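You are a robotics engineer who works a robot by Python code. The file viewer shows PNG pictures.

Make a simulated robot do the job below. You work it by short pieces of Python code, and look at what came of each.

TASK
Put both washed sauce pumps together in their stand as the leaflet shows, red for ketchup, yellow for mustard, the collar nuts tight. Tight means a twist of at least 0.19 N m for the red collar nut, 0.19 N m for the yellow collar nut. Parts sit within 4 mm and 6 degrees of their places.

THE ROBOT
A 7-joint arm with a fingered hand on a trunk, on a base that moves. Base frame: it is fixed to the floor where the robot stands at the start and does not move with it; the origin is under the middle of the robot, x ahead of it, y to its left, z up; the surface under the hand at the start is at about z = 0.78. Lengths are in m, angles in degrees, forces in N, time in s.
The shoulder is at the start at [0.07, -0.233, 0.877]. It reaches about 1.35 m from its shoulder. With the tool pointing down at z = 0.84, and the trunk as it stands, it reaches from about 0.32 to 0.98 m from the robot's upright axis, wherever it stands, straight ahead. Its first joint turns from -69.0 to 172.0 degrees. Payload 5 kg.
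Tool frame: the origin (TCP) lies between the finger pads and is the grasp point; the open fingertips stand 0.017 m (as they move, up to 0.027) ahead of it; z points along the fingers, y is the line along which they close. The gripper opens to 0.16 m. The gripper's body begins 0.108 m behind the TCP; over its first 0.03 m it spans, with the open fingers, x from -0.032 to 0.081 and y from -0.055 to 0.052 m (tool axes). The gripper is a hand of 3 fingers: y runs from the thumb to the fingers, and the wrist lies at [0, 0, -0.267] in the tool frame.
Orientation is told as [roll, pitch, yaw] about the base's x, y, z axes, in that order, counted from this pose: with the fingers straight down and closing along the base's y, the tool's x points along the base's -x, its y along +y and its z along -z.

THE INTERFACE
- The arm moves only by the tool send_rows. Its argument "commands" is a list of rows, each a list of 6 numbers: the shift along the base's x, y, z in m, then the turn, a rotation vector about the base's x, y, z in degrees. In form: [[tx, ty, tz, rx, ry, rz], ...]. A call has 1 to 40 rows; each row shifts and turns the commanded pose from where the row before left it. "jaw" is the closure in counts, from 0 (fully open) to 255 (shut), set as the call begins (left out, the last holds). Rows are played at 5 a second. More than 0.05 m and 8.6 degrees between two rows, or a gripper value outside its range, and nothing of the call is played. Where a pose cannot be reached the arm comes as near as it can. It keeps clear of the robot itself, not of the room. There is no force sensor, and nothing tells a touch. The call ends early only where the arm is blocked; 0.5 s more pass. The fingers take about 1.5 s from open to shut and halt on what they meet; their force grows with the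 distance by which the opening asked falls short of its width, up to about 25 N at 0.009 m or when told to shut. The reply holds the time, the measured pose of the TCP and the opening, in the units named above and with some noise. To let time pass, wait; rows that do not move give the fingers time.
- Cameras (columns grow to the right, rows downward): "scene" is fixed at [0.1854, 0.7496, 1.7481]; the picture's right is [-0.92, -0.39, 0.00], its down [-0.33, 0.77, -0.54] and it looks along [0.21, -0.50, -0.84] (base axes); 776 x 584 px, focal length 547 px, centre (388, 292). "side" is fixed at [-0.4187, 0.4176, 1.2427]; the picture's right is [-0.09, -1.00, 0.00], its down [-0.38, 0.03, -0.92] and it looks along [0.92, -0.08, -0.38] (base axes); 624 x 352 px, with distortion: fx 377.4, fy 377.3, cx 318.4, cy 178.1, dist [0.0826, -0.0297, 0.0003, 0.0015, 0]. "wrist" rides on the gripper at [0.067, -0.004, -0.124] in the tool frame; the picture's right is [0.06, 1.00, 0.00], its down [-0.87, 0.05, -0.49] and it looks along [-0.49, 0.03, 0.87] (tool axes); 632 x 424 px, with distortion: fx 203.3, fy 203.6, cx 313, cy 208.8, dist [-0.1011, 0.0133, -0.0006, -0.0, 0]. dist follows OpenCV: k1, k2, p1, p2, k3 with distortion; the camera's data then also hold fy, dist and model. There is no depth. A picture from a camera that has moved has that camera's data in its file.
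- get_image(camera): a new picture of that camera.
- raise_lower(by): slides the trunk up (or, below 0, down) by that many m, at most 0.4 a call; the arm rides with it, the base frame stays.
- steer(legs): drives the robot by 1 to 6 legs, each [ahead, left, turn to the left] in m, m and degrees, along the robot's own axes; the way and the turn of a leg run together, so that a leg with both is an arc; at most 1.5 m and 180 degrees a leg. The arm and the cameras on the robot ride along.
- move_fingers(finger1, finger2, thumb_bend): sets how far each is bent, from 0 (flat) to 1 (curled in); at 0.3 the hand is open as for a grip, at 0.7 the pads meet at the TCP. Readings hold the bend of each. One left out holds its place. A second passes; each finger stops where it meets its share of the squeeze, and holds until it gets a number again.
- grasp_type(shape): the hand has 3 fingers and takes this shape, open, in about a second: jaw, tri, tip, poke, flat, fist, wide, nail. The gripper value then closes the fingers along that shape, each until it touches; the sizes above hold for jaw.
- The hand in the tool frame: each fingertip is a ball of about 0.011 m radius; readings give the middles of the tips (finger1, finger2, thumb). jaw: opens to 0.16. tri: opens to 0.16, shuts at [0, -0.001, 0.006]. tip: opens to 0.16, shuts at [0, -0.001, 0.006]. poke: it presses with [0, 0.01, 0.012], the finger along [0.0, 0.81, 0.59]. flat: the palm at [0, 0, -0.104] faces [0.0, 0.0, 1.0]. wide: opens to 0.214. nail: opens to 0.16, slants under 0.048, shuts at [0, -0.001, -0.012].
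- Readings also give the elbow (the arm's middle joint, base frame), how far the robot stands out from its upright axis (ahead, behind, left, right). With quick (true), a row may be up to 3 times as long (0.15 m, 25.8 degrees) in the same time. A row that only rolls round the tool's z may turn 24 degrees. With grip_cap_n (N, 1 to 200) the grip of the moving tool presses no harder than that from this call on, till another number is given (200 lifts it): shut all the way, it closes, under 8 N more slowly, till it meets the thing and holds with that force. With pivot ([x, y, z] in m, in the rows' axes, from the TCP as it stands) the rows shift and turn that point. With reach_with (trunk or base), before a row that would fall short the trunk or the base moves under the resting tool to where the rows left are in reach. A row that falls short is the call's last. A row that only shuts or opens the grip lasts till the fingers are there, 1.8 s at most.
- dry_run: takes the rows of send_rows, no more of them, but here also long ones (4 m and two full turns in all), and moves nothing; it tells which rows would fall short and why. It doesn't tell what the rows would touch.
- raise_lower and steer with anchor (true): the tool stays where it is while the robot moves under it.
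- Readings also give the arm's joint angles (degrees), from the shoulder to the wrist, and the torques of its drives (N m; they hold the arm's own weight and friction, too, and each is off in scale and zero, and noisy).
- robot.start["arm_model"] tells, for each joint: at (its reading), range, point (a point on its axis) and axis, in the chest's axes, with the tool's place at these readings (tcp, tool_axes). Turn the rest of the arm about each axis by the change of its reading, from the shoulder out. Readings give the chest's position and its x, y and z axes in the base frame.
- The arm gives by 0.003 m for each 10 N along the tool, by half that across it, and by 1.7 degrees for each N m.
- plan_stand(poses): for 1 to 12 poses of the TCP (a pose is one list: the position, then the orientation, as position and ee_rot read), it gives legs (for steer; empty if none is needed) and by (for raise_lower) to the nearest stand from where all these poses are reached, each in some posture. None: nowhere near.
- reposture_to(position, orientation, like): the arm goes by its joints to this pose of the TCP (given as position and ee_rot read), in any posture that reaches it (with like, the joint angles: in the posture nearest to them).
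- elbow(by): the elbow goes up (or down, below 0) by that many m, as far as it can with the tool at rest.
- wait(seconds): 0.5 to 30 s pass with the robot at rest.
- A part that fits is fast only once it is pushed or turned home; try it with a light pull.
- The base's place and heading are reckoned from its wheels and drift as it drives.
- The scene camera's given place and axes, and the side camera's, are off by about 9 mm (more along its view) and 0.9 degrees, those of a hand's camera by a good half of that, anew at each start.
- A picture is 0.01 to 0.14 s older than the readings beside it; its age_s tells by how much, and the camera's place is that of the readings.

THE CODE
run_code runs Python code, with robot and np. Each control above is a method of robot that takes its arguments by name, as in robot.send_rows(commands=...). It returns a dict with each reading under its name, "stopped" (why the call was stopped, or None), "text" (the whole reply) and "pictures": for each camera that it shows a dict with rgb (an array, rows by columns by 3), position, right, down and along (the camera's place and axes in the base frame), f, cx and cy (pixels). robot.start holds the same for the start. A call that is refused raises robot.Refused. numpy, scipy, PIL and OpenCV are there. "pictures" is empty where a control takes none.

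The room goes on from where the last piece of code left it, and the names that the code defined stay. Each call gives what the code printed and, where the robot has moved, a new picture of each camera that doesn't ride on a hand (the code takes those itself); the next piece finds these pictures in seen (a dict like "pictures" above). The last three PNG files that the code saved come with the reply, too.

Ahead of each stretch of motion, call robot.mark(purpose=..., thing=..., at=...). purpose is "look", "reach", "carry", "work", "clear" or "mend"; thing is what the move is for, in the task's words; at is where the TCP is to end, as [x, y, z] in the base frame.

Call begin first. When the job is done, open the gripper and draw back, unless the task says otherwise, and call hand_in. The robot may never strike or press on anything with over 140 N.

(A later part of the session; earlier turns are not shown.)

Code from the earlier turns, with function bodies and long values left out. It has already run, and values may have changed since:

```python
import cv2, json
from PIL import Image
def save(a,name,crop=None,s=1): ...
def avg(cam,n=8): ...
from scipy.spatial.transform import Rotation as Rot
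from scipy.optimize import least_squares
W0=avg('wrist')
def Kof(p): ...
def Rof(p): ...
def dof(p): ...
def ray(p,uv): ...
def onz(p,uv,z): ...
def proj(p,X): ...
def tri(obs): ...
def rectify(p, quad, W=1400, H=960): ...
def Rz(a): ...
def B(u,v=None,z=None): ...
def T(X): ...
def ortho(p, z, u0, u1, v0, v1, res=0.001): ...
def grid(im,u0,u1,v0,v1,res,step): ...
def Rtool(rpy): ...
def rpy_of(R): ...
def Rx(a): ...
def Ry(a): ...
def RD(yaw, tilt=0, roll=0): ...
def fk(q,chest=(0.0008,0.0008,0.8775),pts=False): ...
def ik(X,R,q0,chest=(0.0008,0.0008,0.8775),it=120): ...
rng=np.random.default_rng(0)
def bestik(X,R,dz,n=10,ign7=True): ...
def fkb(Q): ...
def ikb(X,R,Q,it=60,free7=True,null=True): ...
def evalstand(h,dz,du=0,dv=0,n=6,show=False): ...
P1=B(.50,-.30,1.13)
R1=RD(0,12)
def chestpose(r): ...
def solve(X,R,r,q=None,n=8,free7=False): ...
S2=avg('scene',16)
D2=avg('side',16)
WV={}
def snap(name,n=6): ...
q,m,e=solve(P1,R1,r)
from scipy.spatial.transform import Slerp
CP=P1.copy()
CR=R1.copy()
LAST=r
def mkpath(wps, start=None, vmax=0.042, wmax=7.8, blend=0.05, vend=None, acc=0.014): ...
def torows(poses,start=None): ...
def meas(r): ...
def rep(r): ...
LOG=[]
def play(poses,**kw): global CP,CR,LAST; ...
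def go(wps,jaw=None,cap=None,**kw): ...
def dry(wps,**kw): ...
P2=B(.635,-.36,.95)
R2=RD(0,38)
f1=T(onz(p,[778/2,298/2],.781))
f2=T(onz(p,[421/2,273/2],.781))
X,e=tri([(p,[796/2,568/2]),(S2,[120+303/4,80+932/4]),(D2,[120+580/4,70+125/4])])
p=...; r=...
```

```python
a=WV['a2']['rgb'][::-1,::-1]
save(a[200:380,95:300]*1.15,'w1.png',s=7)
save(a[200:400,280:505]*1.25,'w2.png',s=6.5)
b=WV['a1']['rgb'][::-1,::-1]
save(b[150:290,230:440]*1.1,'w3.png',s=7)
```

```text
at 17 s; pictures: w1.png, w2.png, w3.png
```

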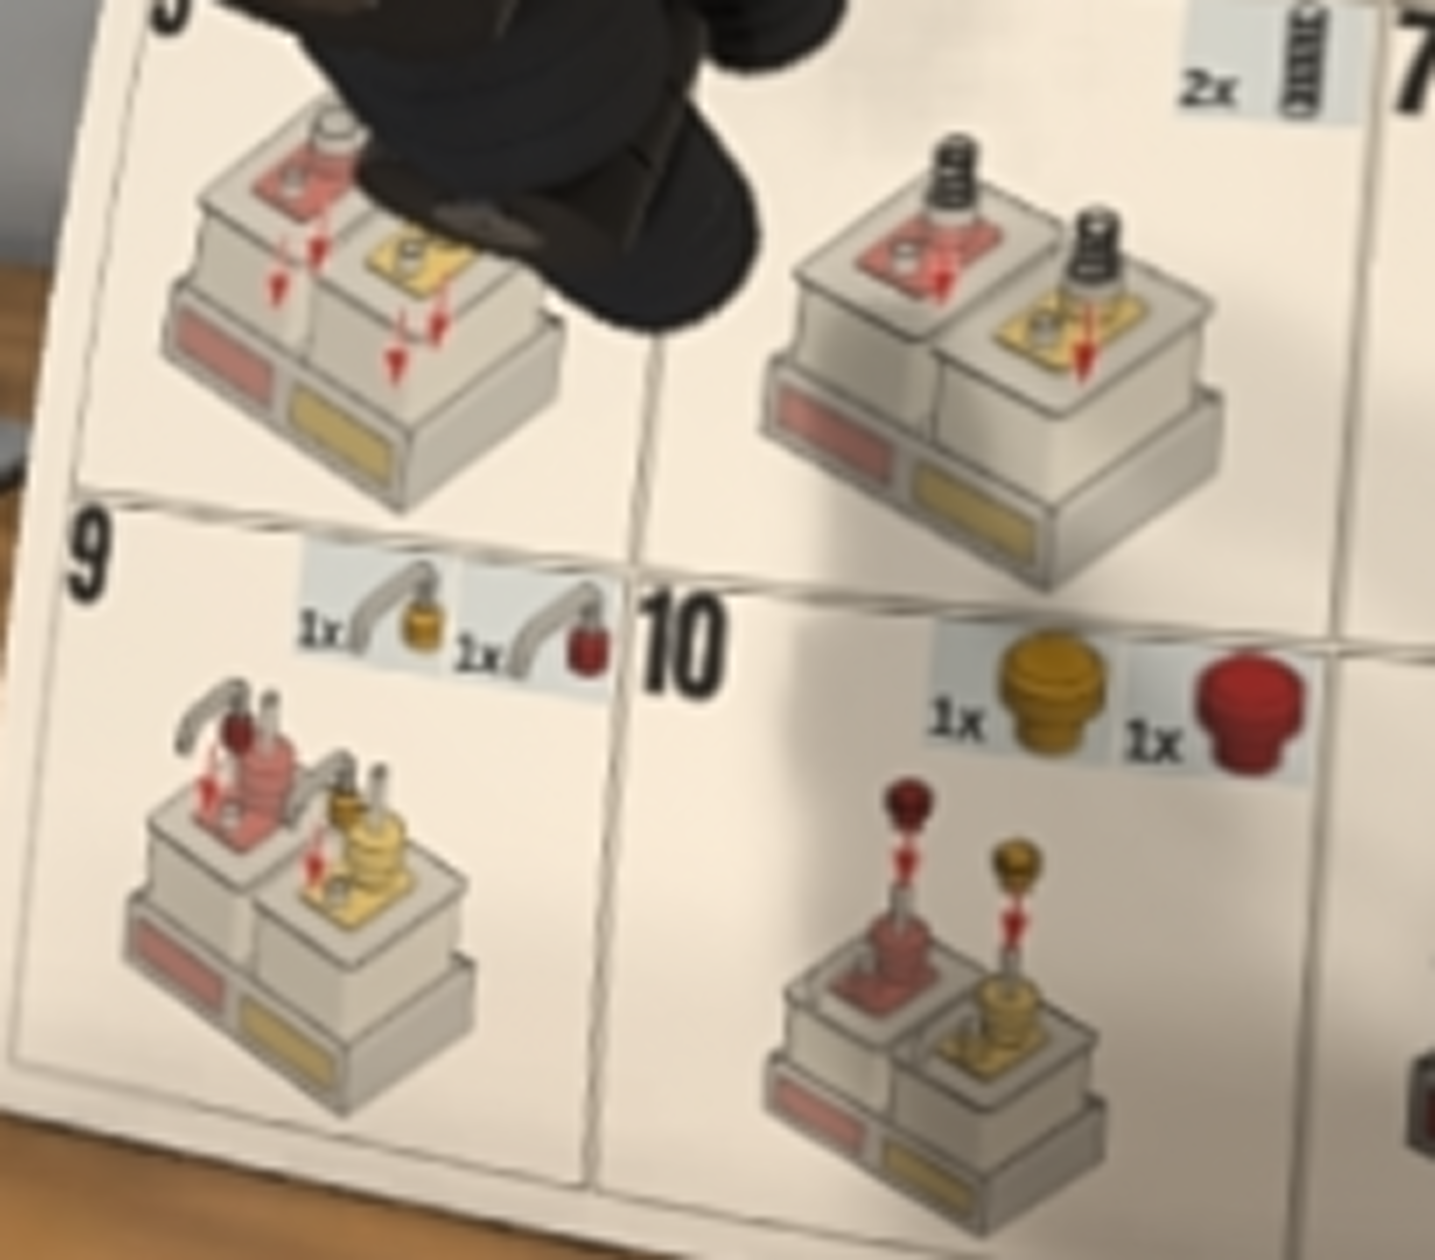

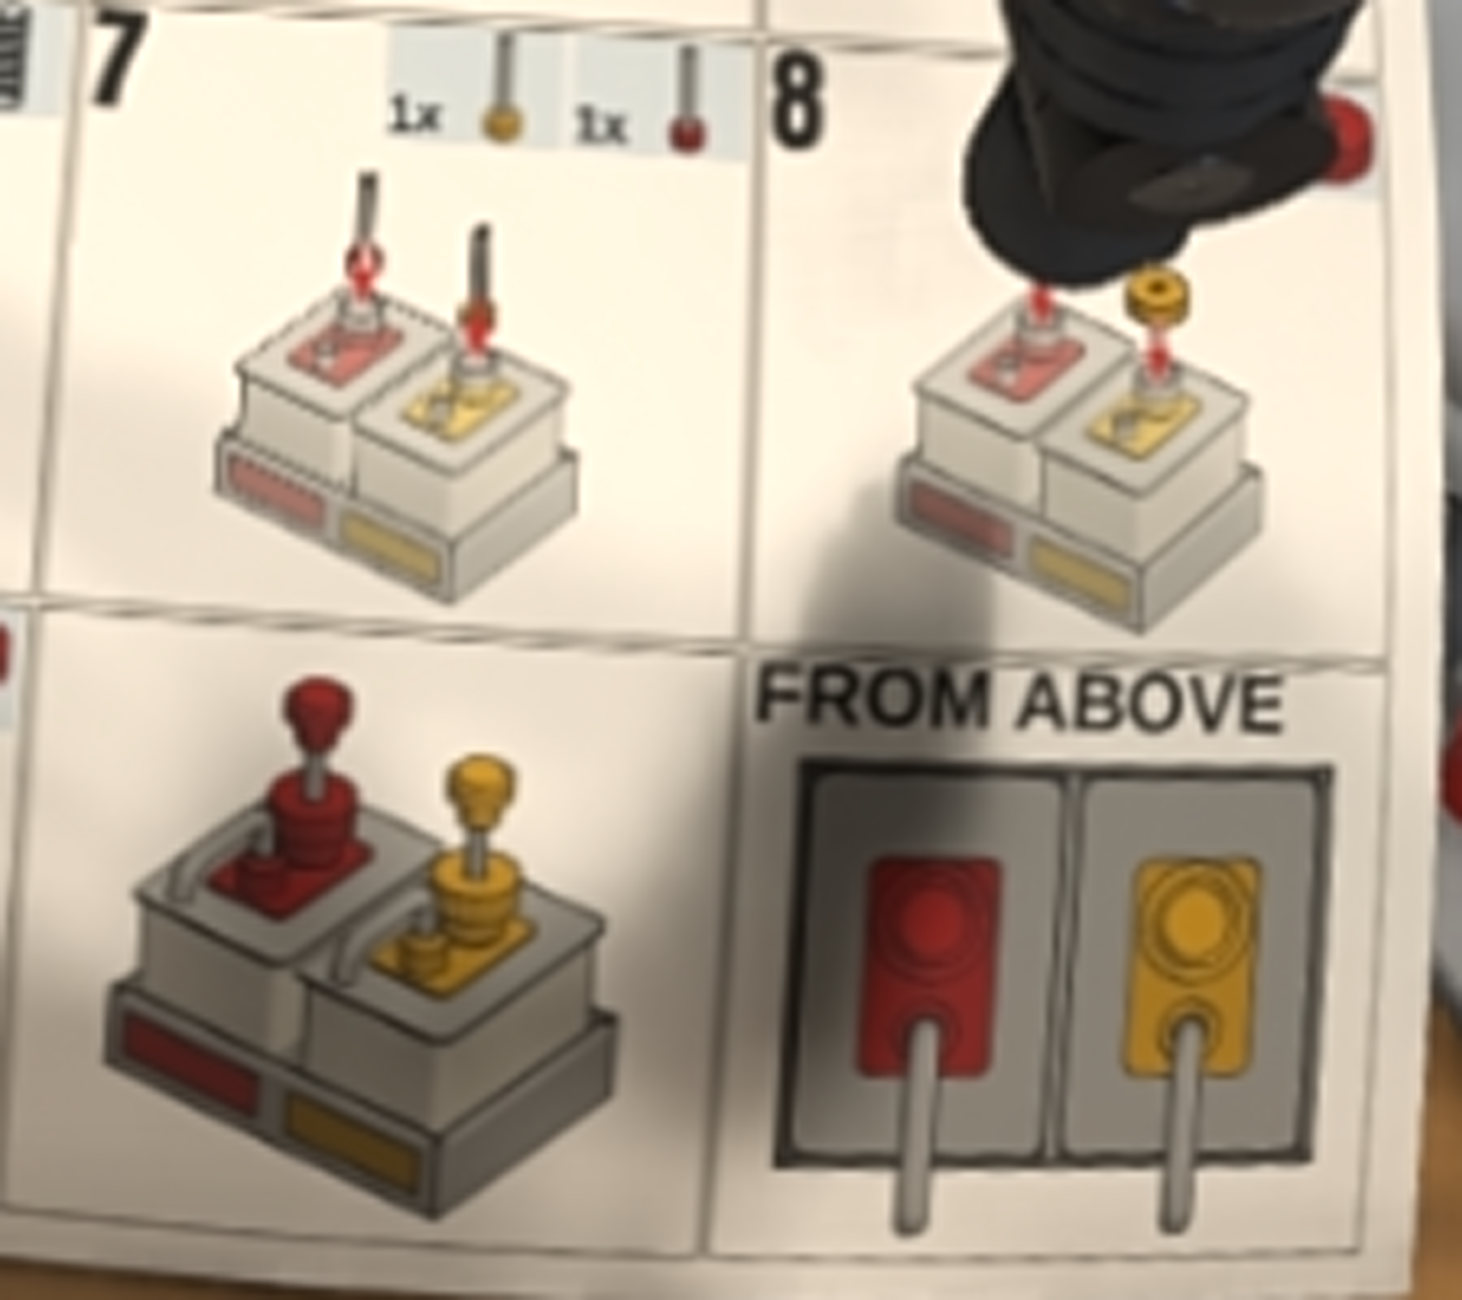

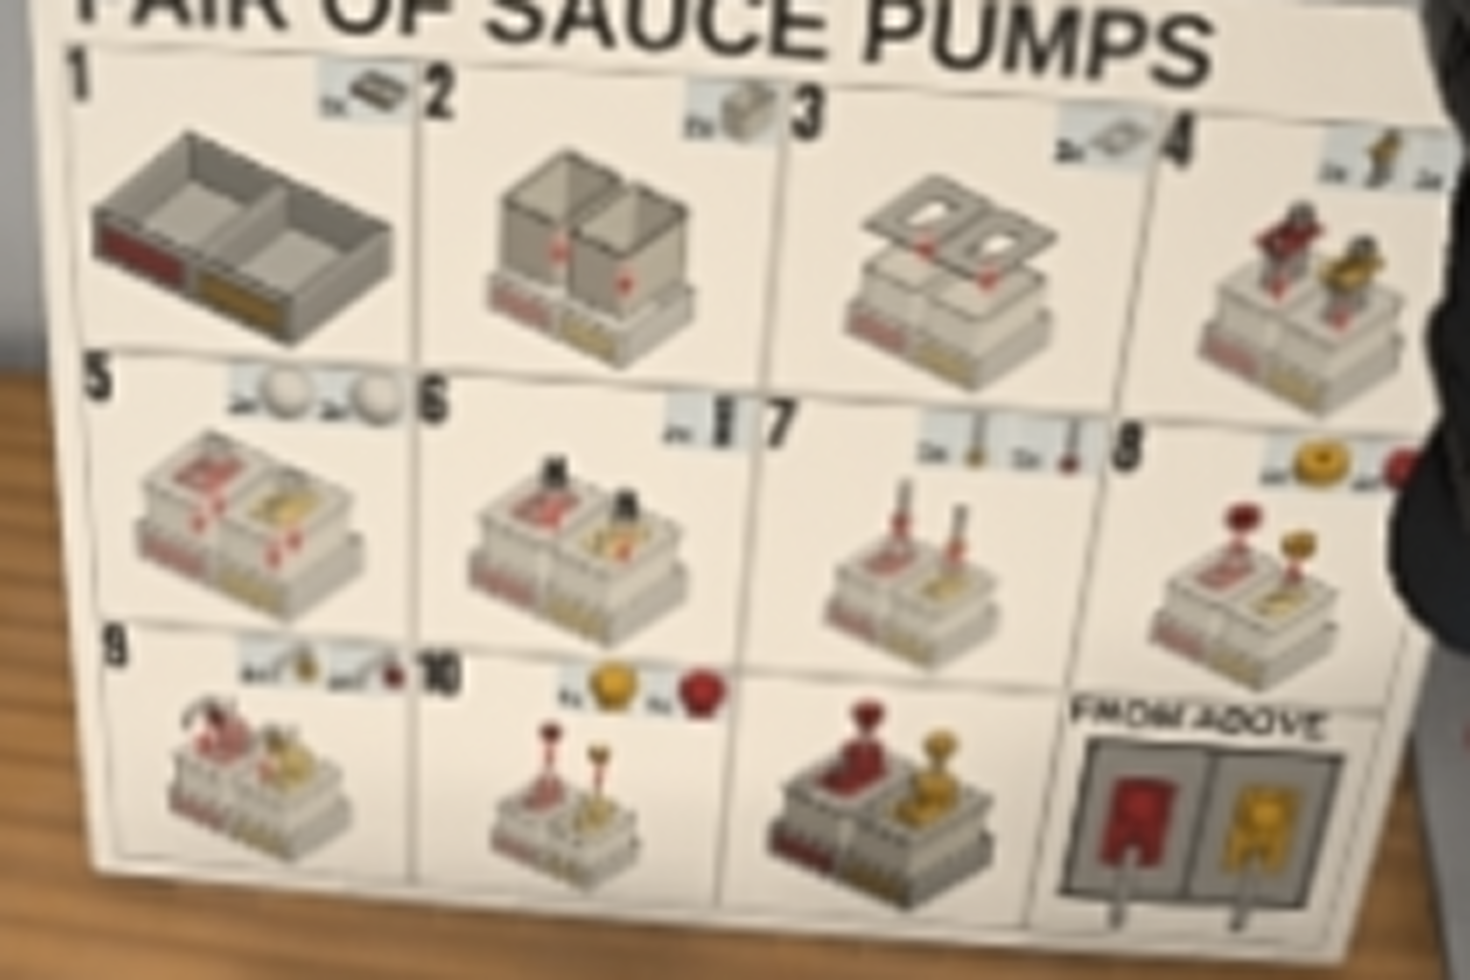

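```python
P3=B(.49,-.53,.985); R3=RD(-3)
robot.mark(purpose='reach',thing='right jar',at=B(.49,-.53,.865).round(3).tolist())
r=go([(B(.56,-.45,1.0),RD(-1,18)),(P3,R3)])
r=robot.grasp_type(shape='wide'); LAST=r; rep(r); print(r['fingertips'])
p=snap('a3',12); save(p['rgb'][::-1,::-1],'w.png',s=2.5)
```

```text
t 18.8 T [ 0.4891 -0.5303  0.986 ] err mm [-0.9 -0.3  1. ] rot err [0.1 0.2 0.1] w 0.1604 bend [0.3, 0.3, 0.3] stop None
   q [125.5, 60.7, -128.3, 114.5, -77.3, 12.2, 41.5] tq [24.19, -24.92, 24.97, -3.97, -0.01, 0.33, 0.26]
t 19.7 T [ 0.4893 -0.5303  0.986 ] err mm [-0.7 -0.3  1. ] rot err [ 0.2  0.2 -0. ] w 0.2129 bend [0.08, 0.08, 0.0] stop None
   q [125.5, 60.6, -128.3, 114.5, -77.4, 12.3, 41.5] tq [25.01, -26.09, 25.54, -4.64, 0.03, 0.29, 0.2]
[[0.015, 0.1185, -0.0109], [-0.0146, 0.1175, -0.011], [-0.0003, -0.1184, -0.0151]]
at 20 s; pictures: scene, side, w.png
```

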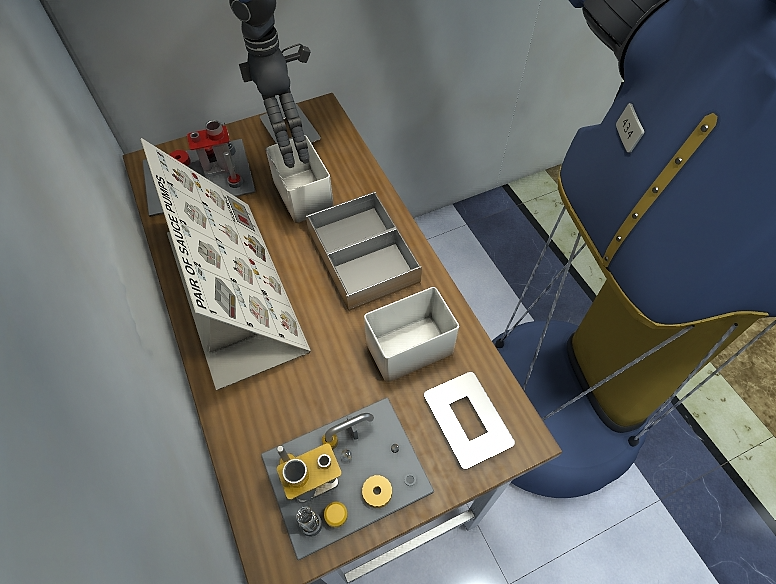

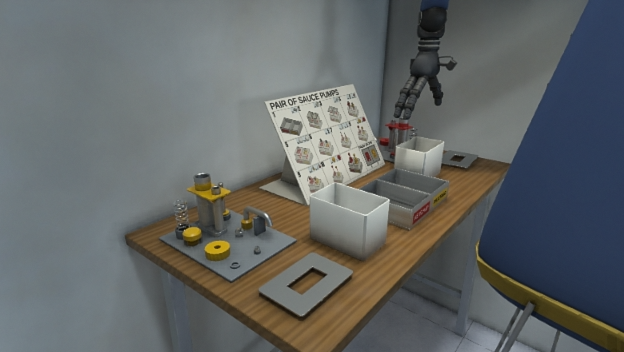

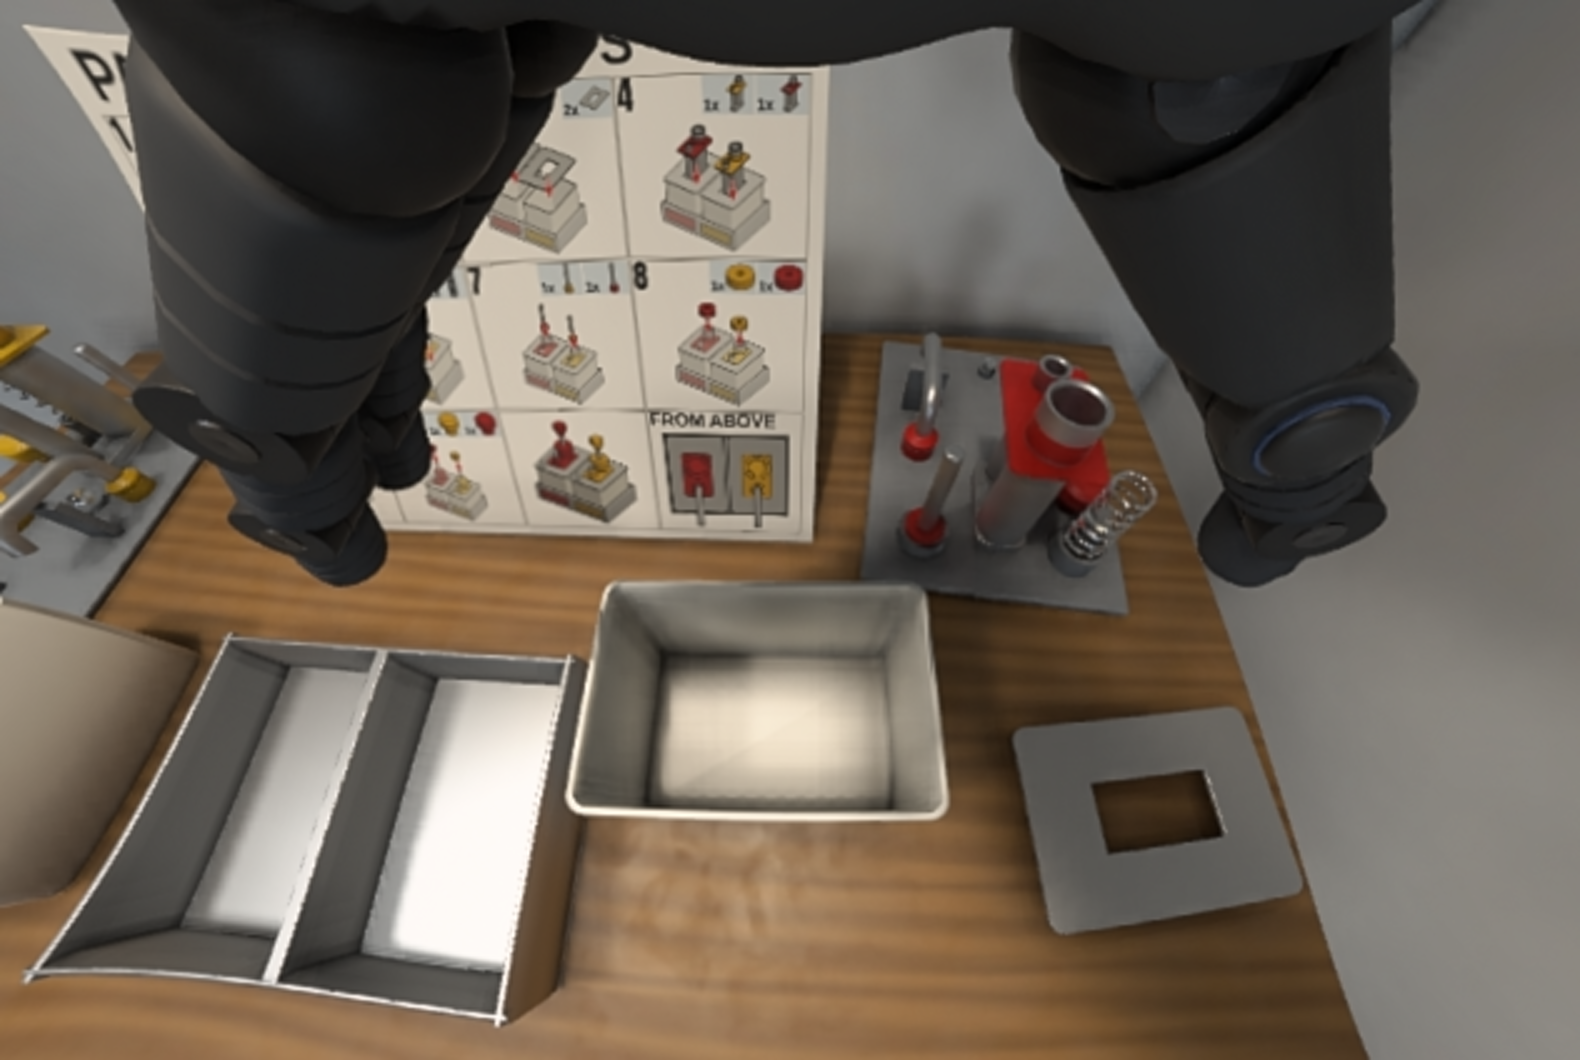

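```python
WV['S']=S2; WV['D']=D2; WV['w0']=W0
a=(0.22,0.9,-0.92,0.3)
ims=[grid(ortho(WV[k],.78,*a,res=.0016),*a,.0016,.1) for k in ('a0','a1','a3','S')]
save(np.vstack([np.hstack(ims[:2]),np.hstack(ims[2:])]),'o.png')
```

```text
at 20 s; pictures: o.png
```

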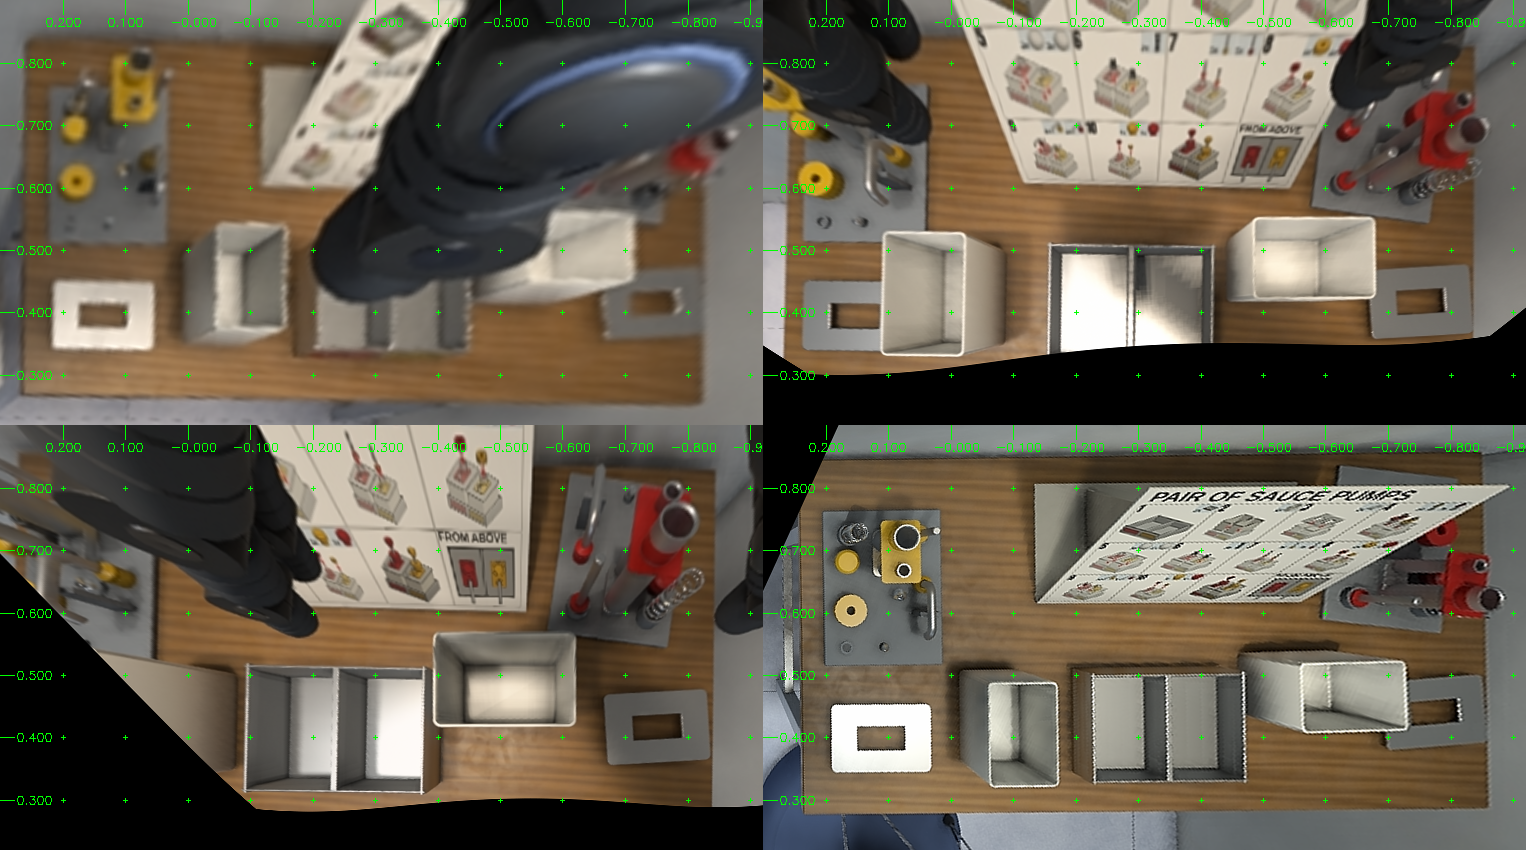

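```python
from scipy import ndimage as ndi
P={}; PR={}
def par(name,val,sd=None): P[name]=np.atleast_1d(np.array(val,float)); PR[name]=(P[name].copy(),None if sd is None else np.broadcast_to(np.array(sd,float),P[name].shape).copy())
par('he',np.zeros(6),[.005]*3+[.01]*3); par('cS',np.zeros(6),[.03]*3+[.03]*3); par('cD',np.zeros(6),[.03]*3+[.03]*3)
def rv(w): return cv2.Rodrigues(np.array(w,float))[0]
def cam(v,Q=None):
    Q=P if Q is None else Q; p=WV[v]; R=Rof(p); U_,_,Vt=np.linalg.svd(R); R=U_@Vt
    kind=p.get('kind', 'S' if p['f']>500 else 'D' if p['f']>300 else 'W')
    c=Q['he'] if kind=='W' else Q['c'+kind]
    pos=np.array(p['position'])+c[:3]@R; R=rv(c[3:]).T@R
    if 'n_'+v in Q:
        n=Q['n_'+v]; pos=pos+n[:3]; R=R@rv(n[3:]).T
    q=dict(p); q['position']=pos; q['right'],q['down'],q['along']=R; return q
def pj(v,XT,Q=None): return proj(cam(v,Q),B(XT))
def oz(v,uv,z): return T(onz(cam(v),uv,z))
def trv(obs): X,e=tri([(cam(v),uv) for v,uv in obs]); return T(X),e
def addview(v,sp=.0004,sr=.0012): par('n_'+v,np.zeros(6),[sp]*3+[sr]*3)
for v in ('a0','a1','a2','a3'): addview(v)
addview('w0',.006,.015); PR['n_w0'][1][[2,3,4]]=[.0005,.0015,.0015]
def fl(X,Y,s=2.5,x0=0,y0=0): return [631-((X+.5)/s-.5+x0),423-((Y+.5)/s-.5+y0)]
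def cr(X,Y,s,x0=0,y0=0): return [(X+.5)/s-.5+x0,(Y+.5)/s-.5+y0]
OBS=[]  # (view, fn(Q)->Nx3, target uv, normal or None, sd px, tag)
def fit(free,obs=None,verbose=True,loss='soft_l1'):
    obs=OBS if obs is None else obs
    free=[f for f in free if f in P]; sizes=[len(P[f]) for f in free]; idx=np.cumsum([0]+sizes)
    def unpack(x):
        Q=dict(P)
        for f,a,b in zip(free,idx[:-1],idx[1:]): Q[f]=x[a:b]
        return Q
    def parts(Q):
        cams={}; out=[]
        for v,fn,t,n,sd,tag in obs:
            if v not in cams: cams[v]=cam(v,Q)
            d=proj(cams[v],B(np.atleast_2d(fn(Q))))-t
            out.append((d.ravel() if n is None else (d*n).sum(1)))
        return out
    def res(x):
        Q=unpack(x); o=[d/ob[4] for d,ob in zip(parts(Q),obs)]
        o=np.concatenate(o); 
        if loss: o=np.sign(o)*np.sqrt(2*(np.sqrt(1+o*o)-1)+1e-30) if loss=='soft_l1' else np.sign(o)*np.sqrt(np.log1p(o*o))
        return np.concatenate([o]+[(Q[f]-PR[f][0])/PR[f][1] for f in free if PR[f][1] is not None])
    x0=np.concatenate([P[f] for f in free])
    s=least_squares(res,x0,method='lm' if len(res(x0))>=len(x0) else 'trf',x_scale='jac',max_nfev=40*len(x0),xtol=1e-7,ftol=1e-6)
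    Q=unpack(s.x); P.update({f:Q[f].copy() for f in free})
    sdv=np.sqrt(np.abs(np.diag(np.linalg.pinv(s.jac.T@s.jac)))); SD={f:sdv[a:b] for f,a,b in zip(free,idx[:-1],idx[1:])}
    if verbose:
        pr=parts(P); by={}
        for d,ob in zip(pr,obs): by.setdefault(ob[0],[]).append(d)
        print('rms px',{k:round(float(np.sqrt(np.mean(np.concatenate(v)**2))),2) for k,v in by.items()})
    return SD,parts(P)
# leaflet patches
par('leaf',[.607,-.115,.779,0,0,np.radians(30)],None)
def leafpt(Q,ab):
    l=Q['leaf']; ab=np.atleast_2d(ab); R=Rz(np.degrees(l[3]))@Rx(np.degrees(l[4]))
    e1=R@np.array([0,-1,0]); e2=R@np.array([np.sin(l[5]),0,np.cos(l[5])])
    return l[:3]+ab[:,:1]*e1+ab[:,1:]*e2
par('leafsz',[.43,.30],None)
def lc(i,j): return lambda Q: leafpt(Q,[Q['leafsz'][0]*i,Q['leafsz'][1]*j])
def ob(v,fn,uv,sd=.7,tag=''): OBS.append((v,fn,np.atleast_2d(np.array(uv,float)),None,sd,tag))
for v,uvs in dict(a1=[cr(778,298,2),cr(421,273,2),None,cr(796,568,2)],a2=[fl(222,892),fl(1242,998),None,None],a3=[None,fl(812,541),None,fl(24,25)],
    S=[cr(762,1085,4,120,80),cr(512,497,4,120,80),cr(86,232,4,120,80),cr(303,932,4,120,80)],D=[None,cr(1060,378,4,120,70),cr(934,57,4,120,70),cr(580,125,4,120,70)],
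    w0=[cr(577,446,2),None,cr(451,727,2),cr(640,643,2)]).items():
    for uv,ij in zip(uvs,[(0,0),(1,0),(1,1),(0,1)]):
        if uv is not None: ob(v,lc(*ij),uv,tag='man')
def rect(Q,name,i,j,dz=0):
    c=Q[name]; return np.array([c[0],c[1],c[2]+dz])+Rz(np.degrees(c[3]))@np.array([i*c[4]/2,j*c[5]/2,0])
def rc(name,i,j): return lambda Q: rect(Q,name,i,j)
par('stand',[.425,-.285,.83,0,.165,.225]); par('slotR',[.42,-.745,.787,0,.04,.08]); par('slotL',[.39,.135,.787,0,.04,.08]); par('ymat',[.64,.125,.783,0,.25,.19]); par('rmat',[.69,-.68,.783,-.1,.25,.19]); par('table',[.55,-.29,.78,0,.57,1.1])
for v,name,L in [('a3','stand',{(1,1):fl(231,636),(1,-1):fl(570,658),(-1,-1):fl(501,1019),(-1,1):fl(33,973),(1,0):fl(381,650),(-1,0):fl(271,981)}),
  ('a1','stand',{(1,1):cr(766,208,2),(1,-1):cr(515,189,2),(1,0):cr(642,197,2)}),
  ('S','stand',{(1,-1):cr(748,545,4,120,80),(-1,-1):cr(1020,452,4,120,80),(1,1):cr(911,861,4,120,80),(1,0):cr(833,697,4,120,80),(-1,1):[420,267]}),
  ('D','stand',{(-1,-1):cr(1313,443,4,120,70),(1,-1):cr(1100,395,4,120,70),(-1,1):cr(1166,555,4,120,70),(-1,0):cr(1243,497,4,120,70),(1,0):cr(1028,438,4,120,70)}),
  ('a3','slotR',{(1,1):fl(1092,783),(1,-1):fl(1205,770),(-1,-1):fl(1226,836),(-1,1):fl(1108,854)}),
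  ('a1','slotR',{(1,1):cr(222,117,2),(1,-1):cr(163,125,2),(-1,-1):cr(134,76,2),(-1,1):cr(205,70,2)}),
  ('S','slotR',{(1,-1):cr(628,162,4,120,80),(-1,-1):cr(681,145,4,120,80)}),
  ('w0','slotL',{(-1,1):cr(611,246,6,200,50),(1,1):cr(678,320,6,200,50),(1,-1):cr(542,458,6,200,50),(-1,-1):cr(476,387,6,200,50)}),
  ('S','slotL',{(-1,1):cr(1192,360,5,250,360),(1,1):cr(1097,405,5,250,360)}),
  ('D','slotL',{(-1,1):cr(727,898,4,120,70),(1,1):cr(667,864,4,120,70),(1,-1):cr(772,787,4,120,70),(-1,-1):cr(830,818,4,120,70)}),
  ('a1','slotL',{(-1,1):cr(1129,118,2),(1,1):cr(1099,164,2)}),
  ('w0','ymat',{(-1,1):cr(925,423,6,200,50),(1,1):cr(1238,826,6,200,50),(1,-1):cr(933,1046,6,200,50),(-1,-1):cr(606,716,6,200,50)}),
  ('S','ymat',{(-1,1):cr(916,655,5,250,360),(1,1):cr(243,995,5,250,360),(1,-1):cr(58,469,5,250,360),(-1,-1):cr(685,188,5,250,360)}),
  ('D','ymat',{(-1,1):cr(652,968,8,150,160),(1,1):cr(72,625,8,150,160),(-1,-1):cr(1175,640,8,150,160)}),
  ('a1','ymat',{(-1,1):cr(1066,256,2),(1,-1):cr(847,405,2)}),
  ('a3','rmat',{(-1,-1):fl(1127,611),(1,1):fl(884,342)}),
  ('a1','rmat',{(-1,-1):cr(233,227,2),(-1,1):cr(387,249,2)}),
  ('S','rmat',{(-1,-1):cr(486,237,4,120,80),(-1,1):cr(540,443,4,120,80),(1,1):cr(117,541,4,120,80),(1,-1):cr(92,320,4,120,80)}),
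  ('S','table',{(-1,-1):cr(850,50,4,120,80),(1,-1):cr(14,299,4,120,80),(-1,1):[560,455]}),
  ('a3','table',{(1,-1):fl(1113,348)}),('w0','table',{(-1,1):cr(592,48,2),(1,1):cr(857,398,2)}),('D','table',{(1,1):cr(21,662,4,120,70)})]:
    for ij,uv in L.items(): ob(v,rc(name,*ij),uv,tag='man')
SD,pr=fit(list(P))
for k in P: print(k,P[k],SD[k])
```

```text
rms px {'a1': 0.57, 'a2': 0.18, 'a3': 0.52, 'S': 0.44, 'D': 0.39, 'w0': 0.48}
he [ 0.001  -0.0015  0.003  -0.0051 -0.0112 -0.0018] [0.0041 0.0023 0.0021 0.0029 0.0024 0.003 ]
cS [ 0.0024 -0.0034 -0.0137 -0.01    0.0116  0.0249] [0.0051 0.0049 0.0041 0.0028 0.0035 0.0032]
cD [-0.0024  0.0019  0.0038  0.0018  0.0035 -0.0085] [0.0059 0.0052 0.0052 0.0044 0.0041 0.0035]
n_a0 [0. 0. 0. 0. 0. 0.] [0.0004 0.0004 0.0004 0.0012 0.0012 0.0012]
n_a1 [ 0.0001 -0.0001  0.0002 -0.     -0.0004 -0.0008] [0.0004 0.0004 0.0004 0.0011 0.001  0.001 ]
n_a2 [-0.      0.0001 -0.0001  0.0002  0.0002  0.0001] [0.0004 0.0004 0.0004 0.0012 0.0012 0.0011]
n_a3 [-0.0001  0.     -0.0001  0.      0.0005  0.0008] [0.0004 0.0004 0.0004 0.0011 0.0011 0.001 ]
n_w0 [ 0.0024  0.0011 -0.0002 -0.0006 -0.0003  0.0006] [0.0035 0.0033 0.0005 0.0015 0.0014 0.0029]
leaf [ 0.6093 -0.1236  0.7873 -0.0236  0.0027  0.5247] [0.0028 0.0043 0.0025 0.0034 0.0039 0.0048]
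leafsz [0.4206 0.2984] [0.0021 0.0015]
stand [ 0.4175 -0.2926  0.8353 -0.0154  0.1611  0.228 ] [0.0028 0.0042 0.0024 0.0041 0.0009 0.0011]
slotR [ 0.4189 -0.7462  0.7906  0.0506  0.0378  0.0763] [0.0029 0.0054 0.0049 0.0092 0.0008 0.0015]
slotL [ 0.4006  0.133   0.7923 -0.0249  0.0376  0.0759] [0.0034 0.0045 0.0029 0.0125 0.0009 0.0012]
ymat [ 0.6403  0.1216  0.7853 -0.0128  0.2464  0.187 ] [0.0034 0.0044 0.0029 0.0045 0.0014 0.0012]
rmat [ 0.6802 -0.6886  0.7864 -0.1457  0.2462  0.1877] [0.0028 0.0047 0.0032 0.0057 0.0017 0.0017]
table [ 0.5557 -0.2972  0.7766 -0.0203  0.5722  1.1003] [0.003  0.0044 0.0034 0.0036 0.0036 0.0049]
at 20 s; pictures: none, as the robot has not moved
```

```python
def samp(img,uv):
    uv=np.asarray(uv,np.float32); return cv2.remap(np.float32(img),uv[...,0],uv[...,1],cv2.INTER_CUBIC,borderMode=cv2.BORDER_REPLICATE)
def fingermask(v):
    p=WV[v]
    if 'mask' in p: return p['mask']
    if p['f']>300: m=np.zeros(p['rgb'].shape[:2],bool)
    else:
        g=cv2.GaussianBlur(np.float32(p['rgb']),(0,0),1); d=(g.max(2)<62)&(g[...,0]-g[...,2]<14)
        d=ndi.binary_opening(d,iterations=2); lab,n=ndi.label(d); keep=set(lab[-1][lab[-1]>0]); m=np.isin(lab,list(keep))
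        m=ndi.binary_dilation(ndi.binary_fill_holes(ndi.binary_closing(np.pad(m,8,mode='edge'),iterations=6))[8:-8,8:-8],iterations=3)
    p['mask']=m; return m
def edge(v,fn,mode='edge',w=2.5,thr=6,sd=.6,tag='',maxn=16,usemask=True,chan=None,store=None,tol=.6,pick=None):
    # fn(Q,t)->points for t in [0,1]; mode edge | ridge | dark | +/- (signed luminance step along the normal)
    img=WV[v]['rgb']; t=np.linspace(0,1,200); uv=pj(v,fn(P,t)); Lp=np.linalg.norm(np.diff(uv,axis=0),axis=1).sum()
    if not np.isfinite(Lp) or Lp<3 or Lp>3000: return 0
    n=int(max(4,min(Lp,150))); t=(np.arange(n)+.5)/n
    uv=pj(v,fn(P,t)); tg=pj(v,fn(P,t+1e-3))-uv; tg/=np.linalg.norm(tg,axis=1)[:,None]; nr=np.c_[-tg[:,1],tg[:,0]]
    s=np.arange(-w-2,w+2.01,.2); G=uv[:,None]+nr[:,None]*s[None,:,None]
    if chan is not None: img=(np.float32(img)@np.float32(chan))[...,None].repeat(3,2)
    pf=sum(samp(img,G+k*tg[:,None]) for k in (-.8,0,.8))/3
    if mode=='edge': sc=np.linalg.norm(ndi.gaussian_filter1d(pf,2.5,axis=1,order=1)*5,axis=2)/np.sqrt(3)
    elif mode in '+-': sc=ndi.gaussian_filter1d(pf.mean(2),2.5,axis=1,order=1)*5*(1 if mode=='+' else -1)
    else: sc=ndi.gaussian_filter1d(pf.mean(2),4.5,axis=1,order=2)*25*(-1 if mode=='ridge' else 1)
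    m=np.abs(s)<=w; s2=s[m]; sc=sc[:,m]; i=sc.argmax(1); ok=(i>0)&(i<len(s2)-1)&(sc.max(1)>thr)
    i=np.clip(i,1,len(s2)-2); a,b,c=[sc[np.arange(n),i+k] for k in (-1,0,1)]; off=s2[i]+.2*.5*(a-c)/np.minimum(a-2*b+c,-1e-9)
    H,W=img.shape[:2]; ok&=(uv[:,0]>3)&(uv[:,0]<W-4)&(uv[:,1]>3)&(uv[:,1]<H-4)
    if usemask: ok&=~fingermask(v)[np.clip(uv[:,1].round().astype(int),0,H-1),np.clip(uv[:,0].round().astype(int),0,W-1)]
    if ok.sum()<3: return 0
    if tol:
        A=np.c_[np.ones(n),t] if np.abs(tg@tg[0]).min()>.9 else np.c_[np.ones(n),nr]; best=None; ii=np.where(ok)[0]
        for k in range(60):
            j=rng.choice(ii,A.shape[1],replace=False); co=np.linalg.lstsq(A[j],off[j],rcond=None)[0]; inl=ok&(np.abs(A@co-off)<tol)
            if best is None or inl.sum()>best.sum(): best=inl
        ok=best
        if ok.sum()<max(3,.2*n): return 0
    ii=np.where(ok)[0]; groups=[g for g in np.array_split(ii,min(maxn,max(2,len(ii)//3))) if len(g)]
    jj=np.array([g[len(g)//2] for g in groups]); oo=np.array([off[g].mean() for g in groups])
    tt=t[jj]; (OBS if store is None else store).append((v,(lambda Q,tt=tt,fn=fn: fn(Q,tt)),uv[jj]+nr[jj]*oo[:,None],nr[jj],sd,tag)); return len(ii)
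def seg(name,a,b,lo=.08,hi=.92,dz=0):
    def f(Q,t):
        A=rect(Q,name,*a,dz); Bb=rect(Q,name,*b,dz); return A+(lo+(hi-lo)*t)[:,None]*(Bb-A)
    return f
SIDES=dict(back=((1,1),(1,-1)),right=((1,-1),(-1,-1)),front=((-1,-1),(-1,1)),left=((-1,1),(1,1)))
def view(v,crop=None,s=3,curves=(),obs=None,name='o.png',flip=None,gain=1,pts=(),ret=False):
    img=WV[v]['rgb']; H,W=img.shape[:2]; crop=crop or (0,0,W,H); x0,y0,x1,y1=[int(c) for c in crop]; x0=max(x0,0); y0=max(y0,0)
    im=np.clip(cv2.resize(np.float32(img[y0:y1,x0:x1])*gain,None,fx=s,fy=s,interpolation=cv2.INTER_CUBIC),0,255).astype(np.uint8)
    f=lambda uv:((np.atleast_2d(uv)-[x0,y0]+.5)*s-.5)
    for c in curves:
        X=c(P,np.linspace(0,1,60)) if callable(c) else c
        for q in f(pj(v,X)):
            if np.abs(q).max()<1e4: cv2.circle(im,tuple((q*4).round().astype(int).tolist()),3,(0,255,0),-1,cv2.LINE_AA,2)
    for o in (obs or []):
        if o[0]==v:
            for q in f(o[2]): cv2.circle(im,tuple((q*4).round().astype(int).tolist()),7,(255,0,255),-1,cv2.LINE_AA,2)
    for X in pts:
        q=f(pj(v,np.array(X)))[0]; cv2.drawMarker(im,tuple(q.round().astype(int).tolist()),(0,255,255),cv2.MARKER_CROSS,12,1)
    if ret: return im
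    Image.fromarray(im).save(name)
par('jarR',[.483,-.52,.885,0,.096,.146]); par('jarL',[.43,-.05,.885,0,.146,.096]); par('lidR',[.419,-.746,.7906,.05,.107,.157]); par('lidL',[.4,.133,.7906,-.025,.107,.157])
for v,nm,L in [('a3','jarR',[fl(608,581),fl(924,583),fl(947,819),fl(566,813)]),('a1','jarR',[cr(460,234,2),cr(300,233,2),cr(254,100,2),cr(439,90,2)]),('a1','jarL',[cr(977,255,2),cr(878,241,2),cr(966,23,2),cr(1087,49,2)])]:
    print(v,nm,oz(v,L,.885))
print(trv([('a3',fl(608,581)),('a1',cr(460,234,2)),('S',cr(672,445,4,120,80))]))
print(trv([('a3',fl(947,819)),('a1',cr(254,100,2)),('S',cr(741,218,4,120,80))]))
def tipcirc(v,c,r=.011):
    # silhouette of a ball at c (table frame)
    o=T(cam(v)['position']); d=c-o; D=np.linalg.norm(d); d/=D; e1=np.cross(d,[0.3,1,0.2]); e1/=np.linalg.norm(e1); e2=np.cross(d,e1)
    a=np.linspace(0,2*np.pi,40)[:,None]; return c-d*r*r/D+r*np.sqrt(1-r*r/D/D)*(np.cos(a)*e1+np.sin(a)*e2)
def tips(r): X,R=meas(r); return T(X+np.array(r['fingertips'])@R.T)
view('a3',(100,150,540,290),3.5,[tipcirc('a3',c) for c in tips(LAST)],gain=1.8,name='o1.png')
view('a2',(100,150,540,290),3.5,[tipcirc('a2',c) for c in tips(LOG[0][2])],gain=1.8,name='o2.png')
```

```text
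a3 jarR [[ 0.5216 -0.4413  0.885 ]
 [ 0.5221 -0.5931  0.885 ]
 [ 0.4204 -0.5917  0.885 ]
 [ 0.4204 -0.4412  0.885 ]]
a1 jarR [[ 0.5221 -0.4466  0.885 ]
 [ 0.5218 -0.5954  0.885 ]
 [ 0.4204 -0.5917  0.885 ]
 [ 0.4188 -0.444   0.885 ]]
a1 jarL [[ 0.5044  0.0071  0.885 ]
 [ 0.5038 -0.0913  0.885 ]
 [ 0.3541 -0.0878  0.885 ]
 [ 0.3564  0.0064  0.885 ]]
(array([ 0.5195, -0.4438,  0.8909]), [0.0005, 0.0007, 0.0002])
(array([ 0.4209, -0.5906,  0.8888]), [0.0005, 0.0017, 0.002])
at 20 s; pictures: o1.png, o2.png
```

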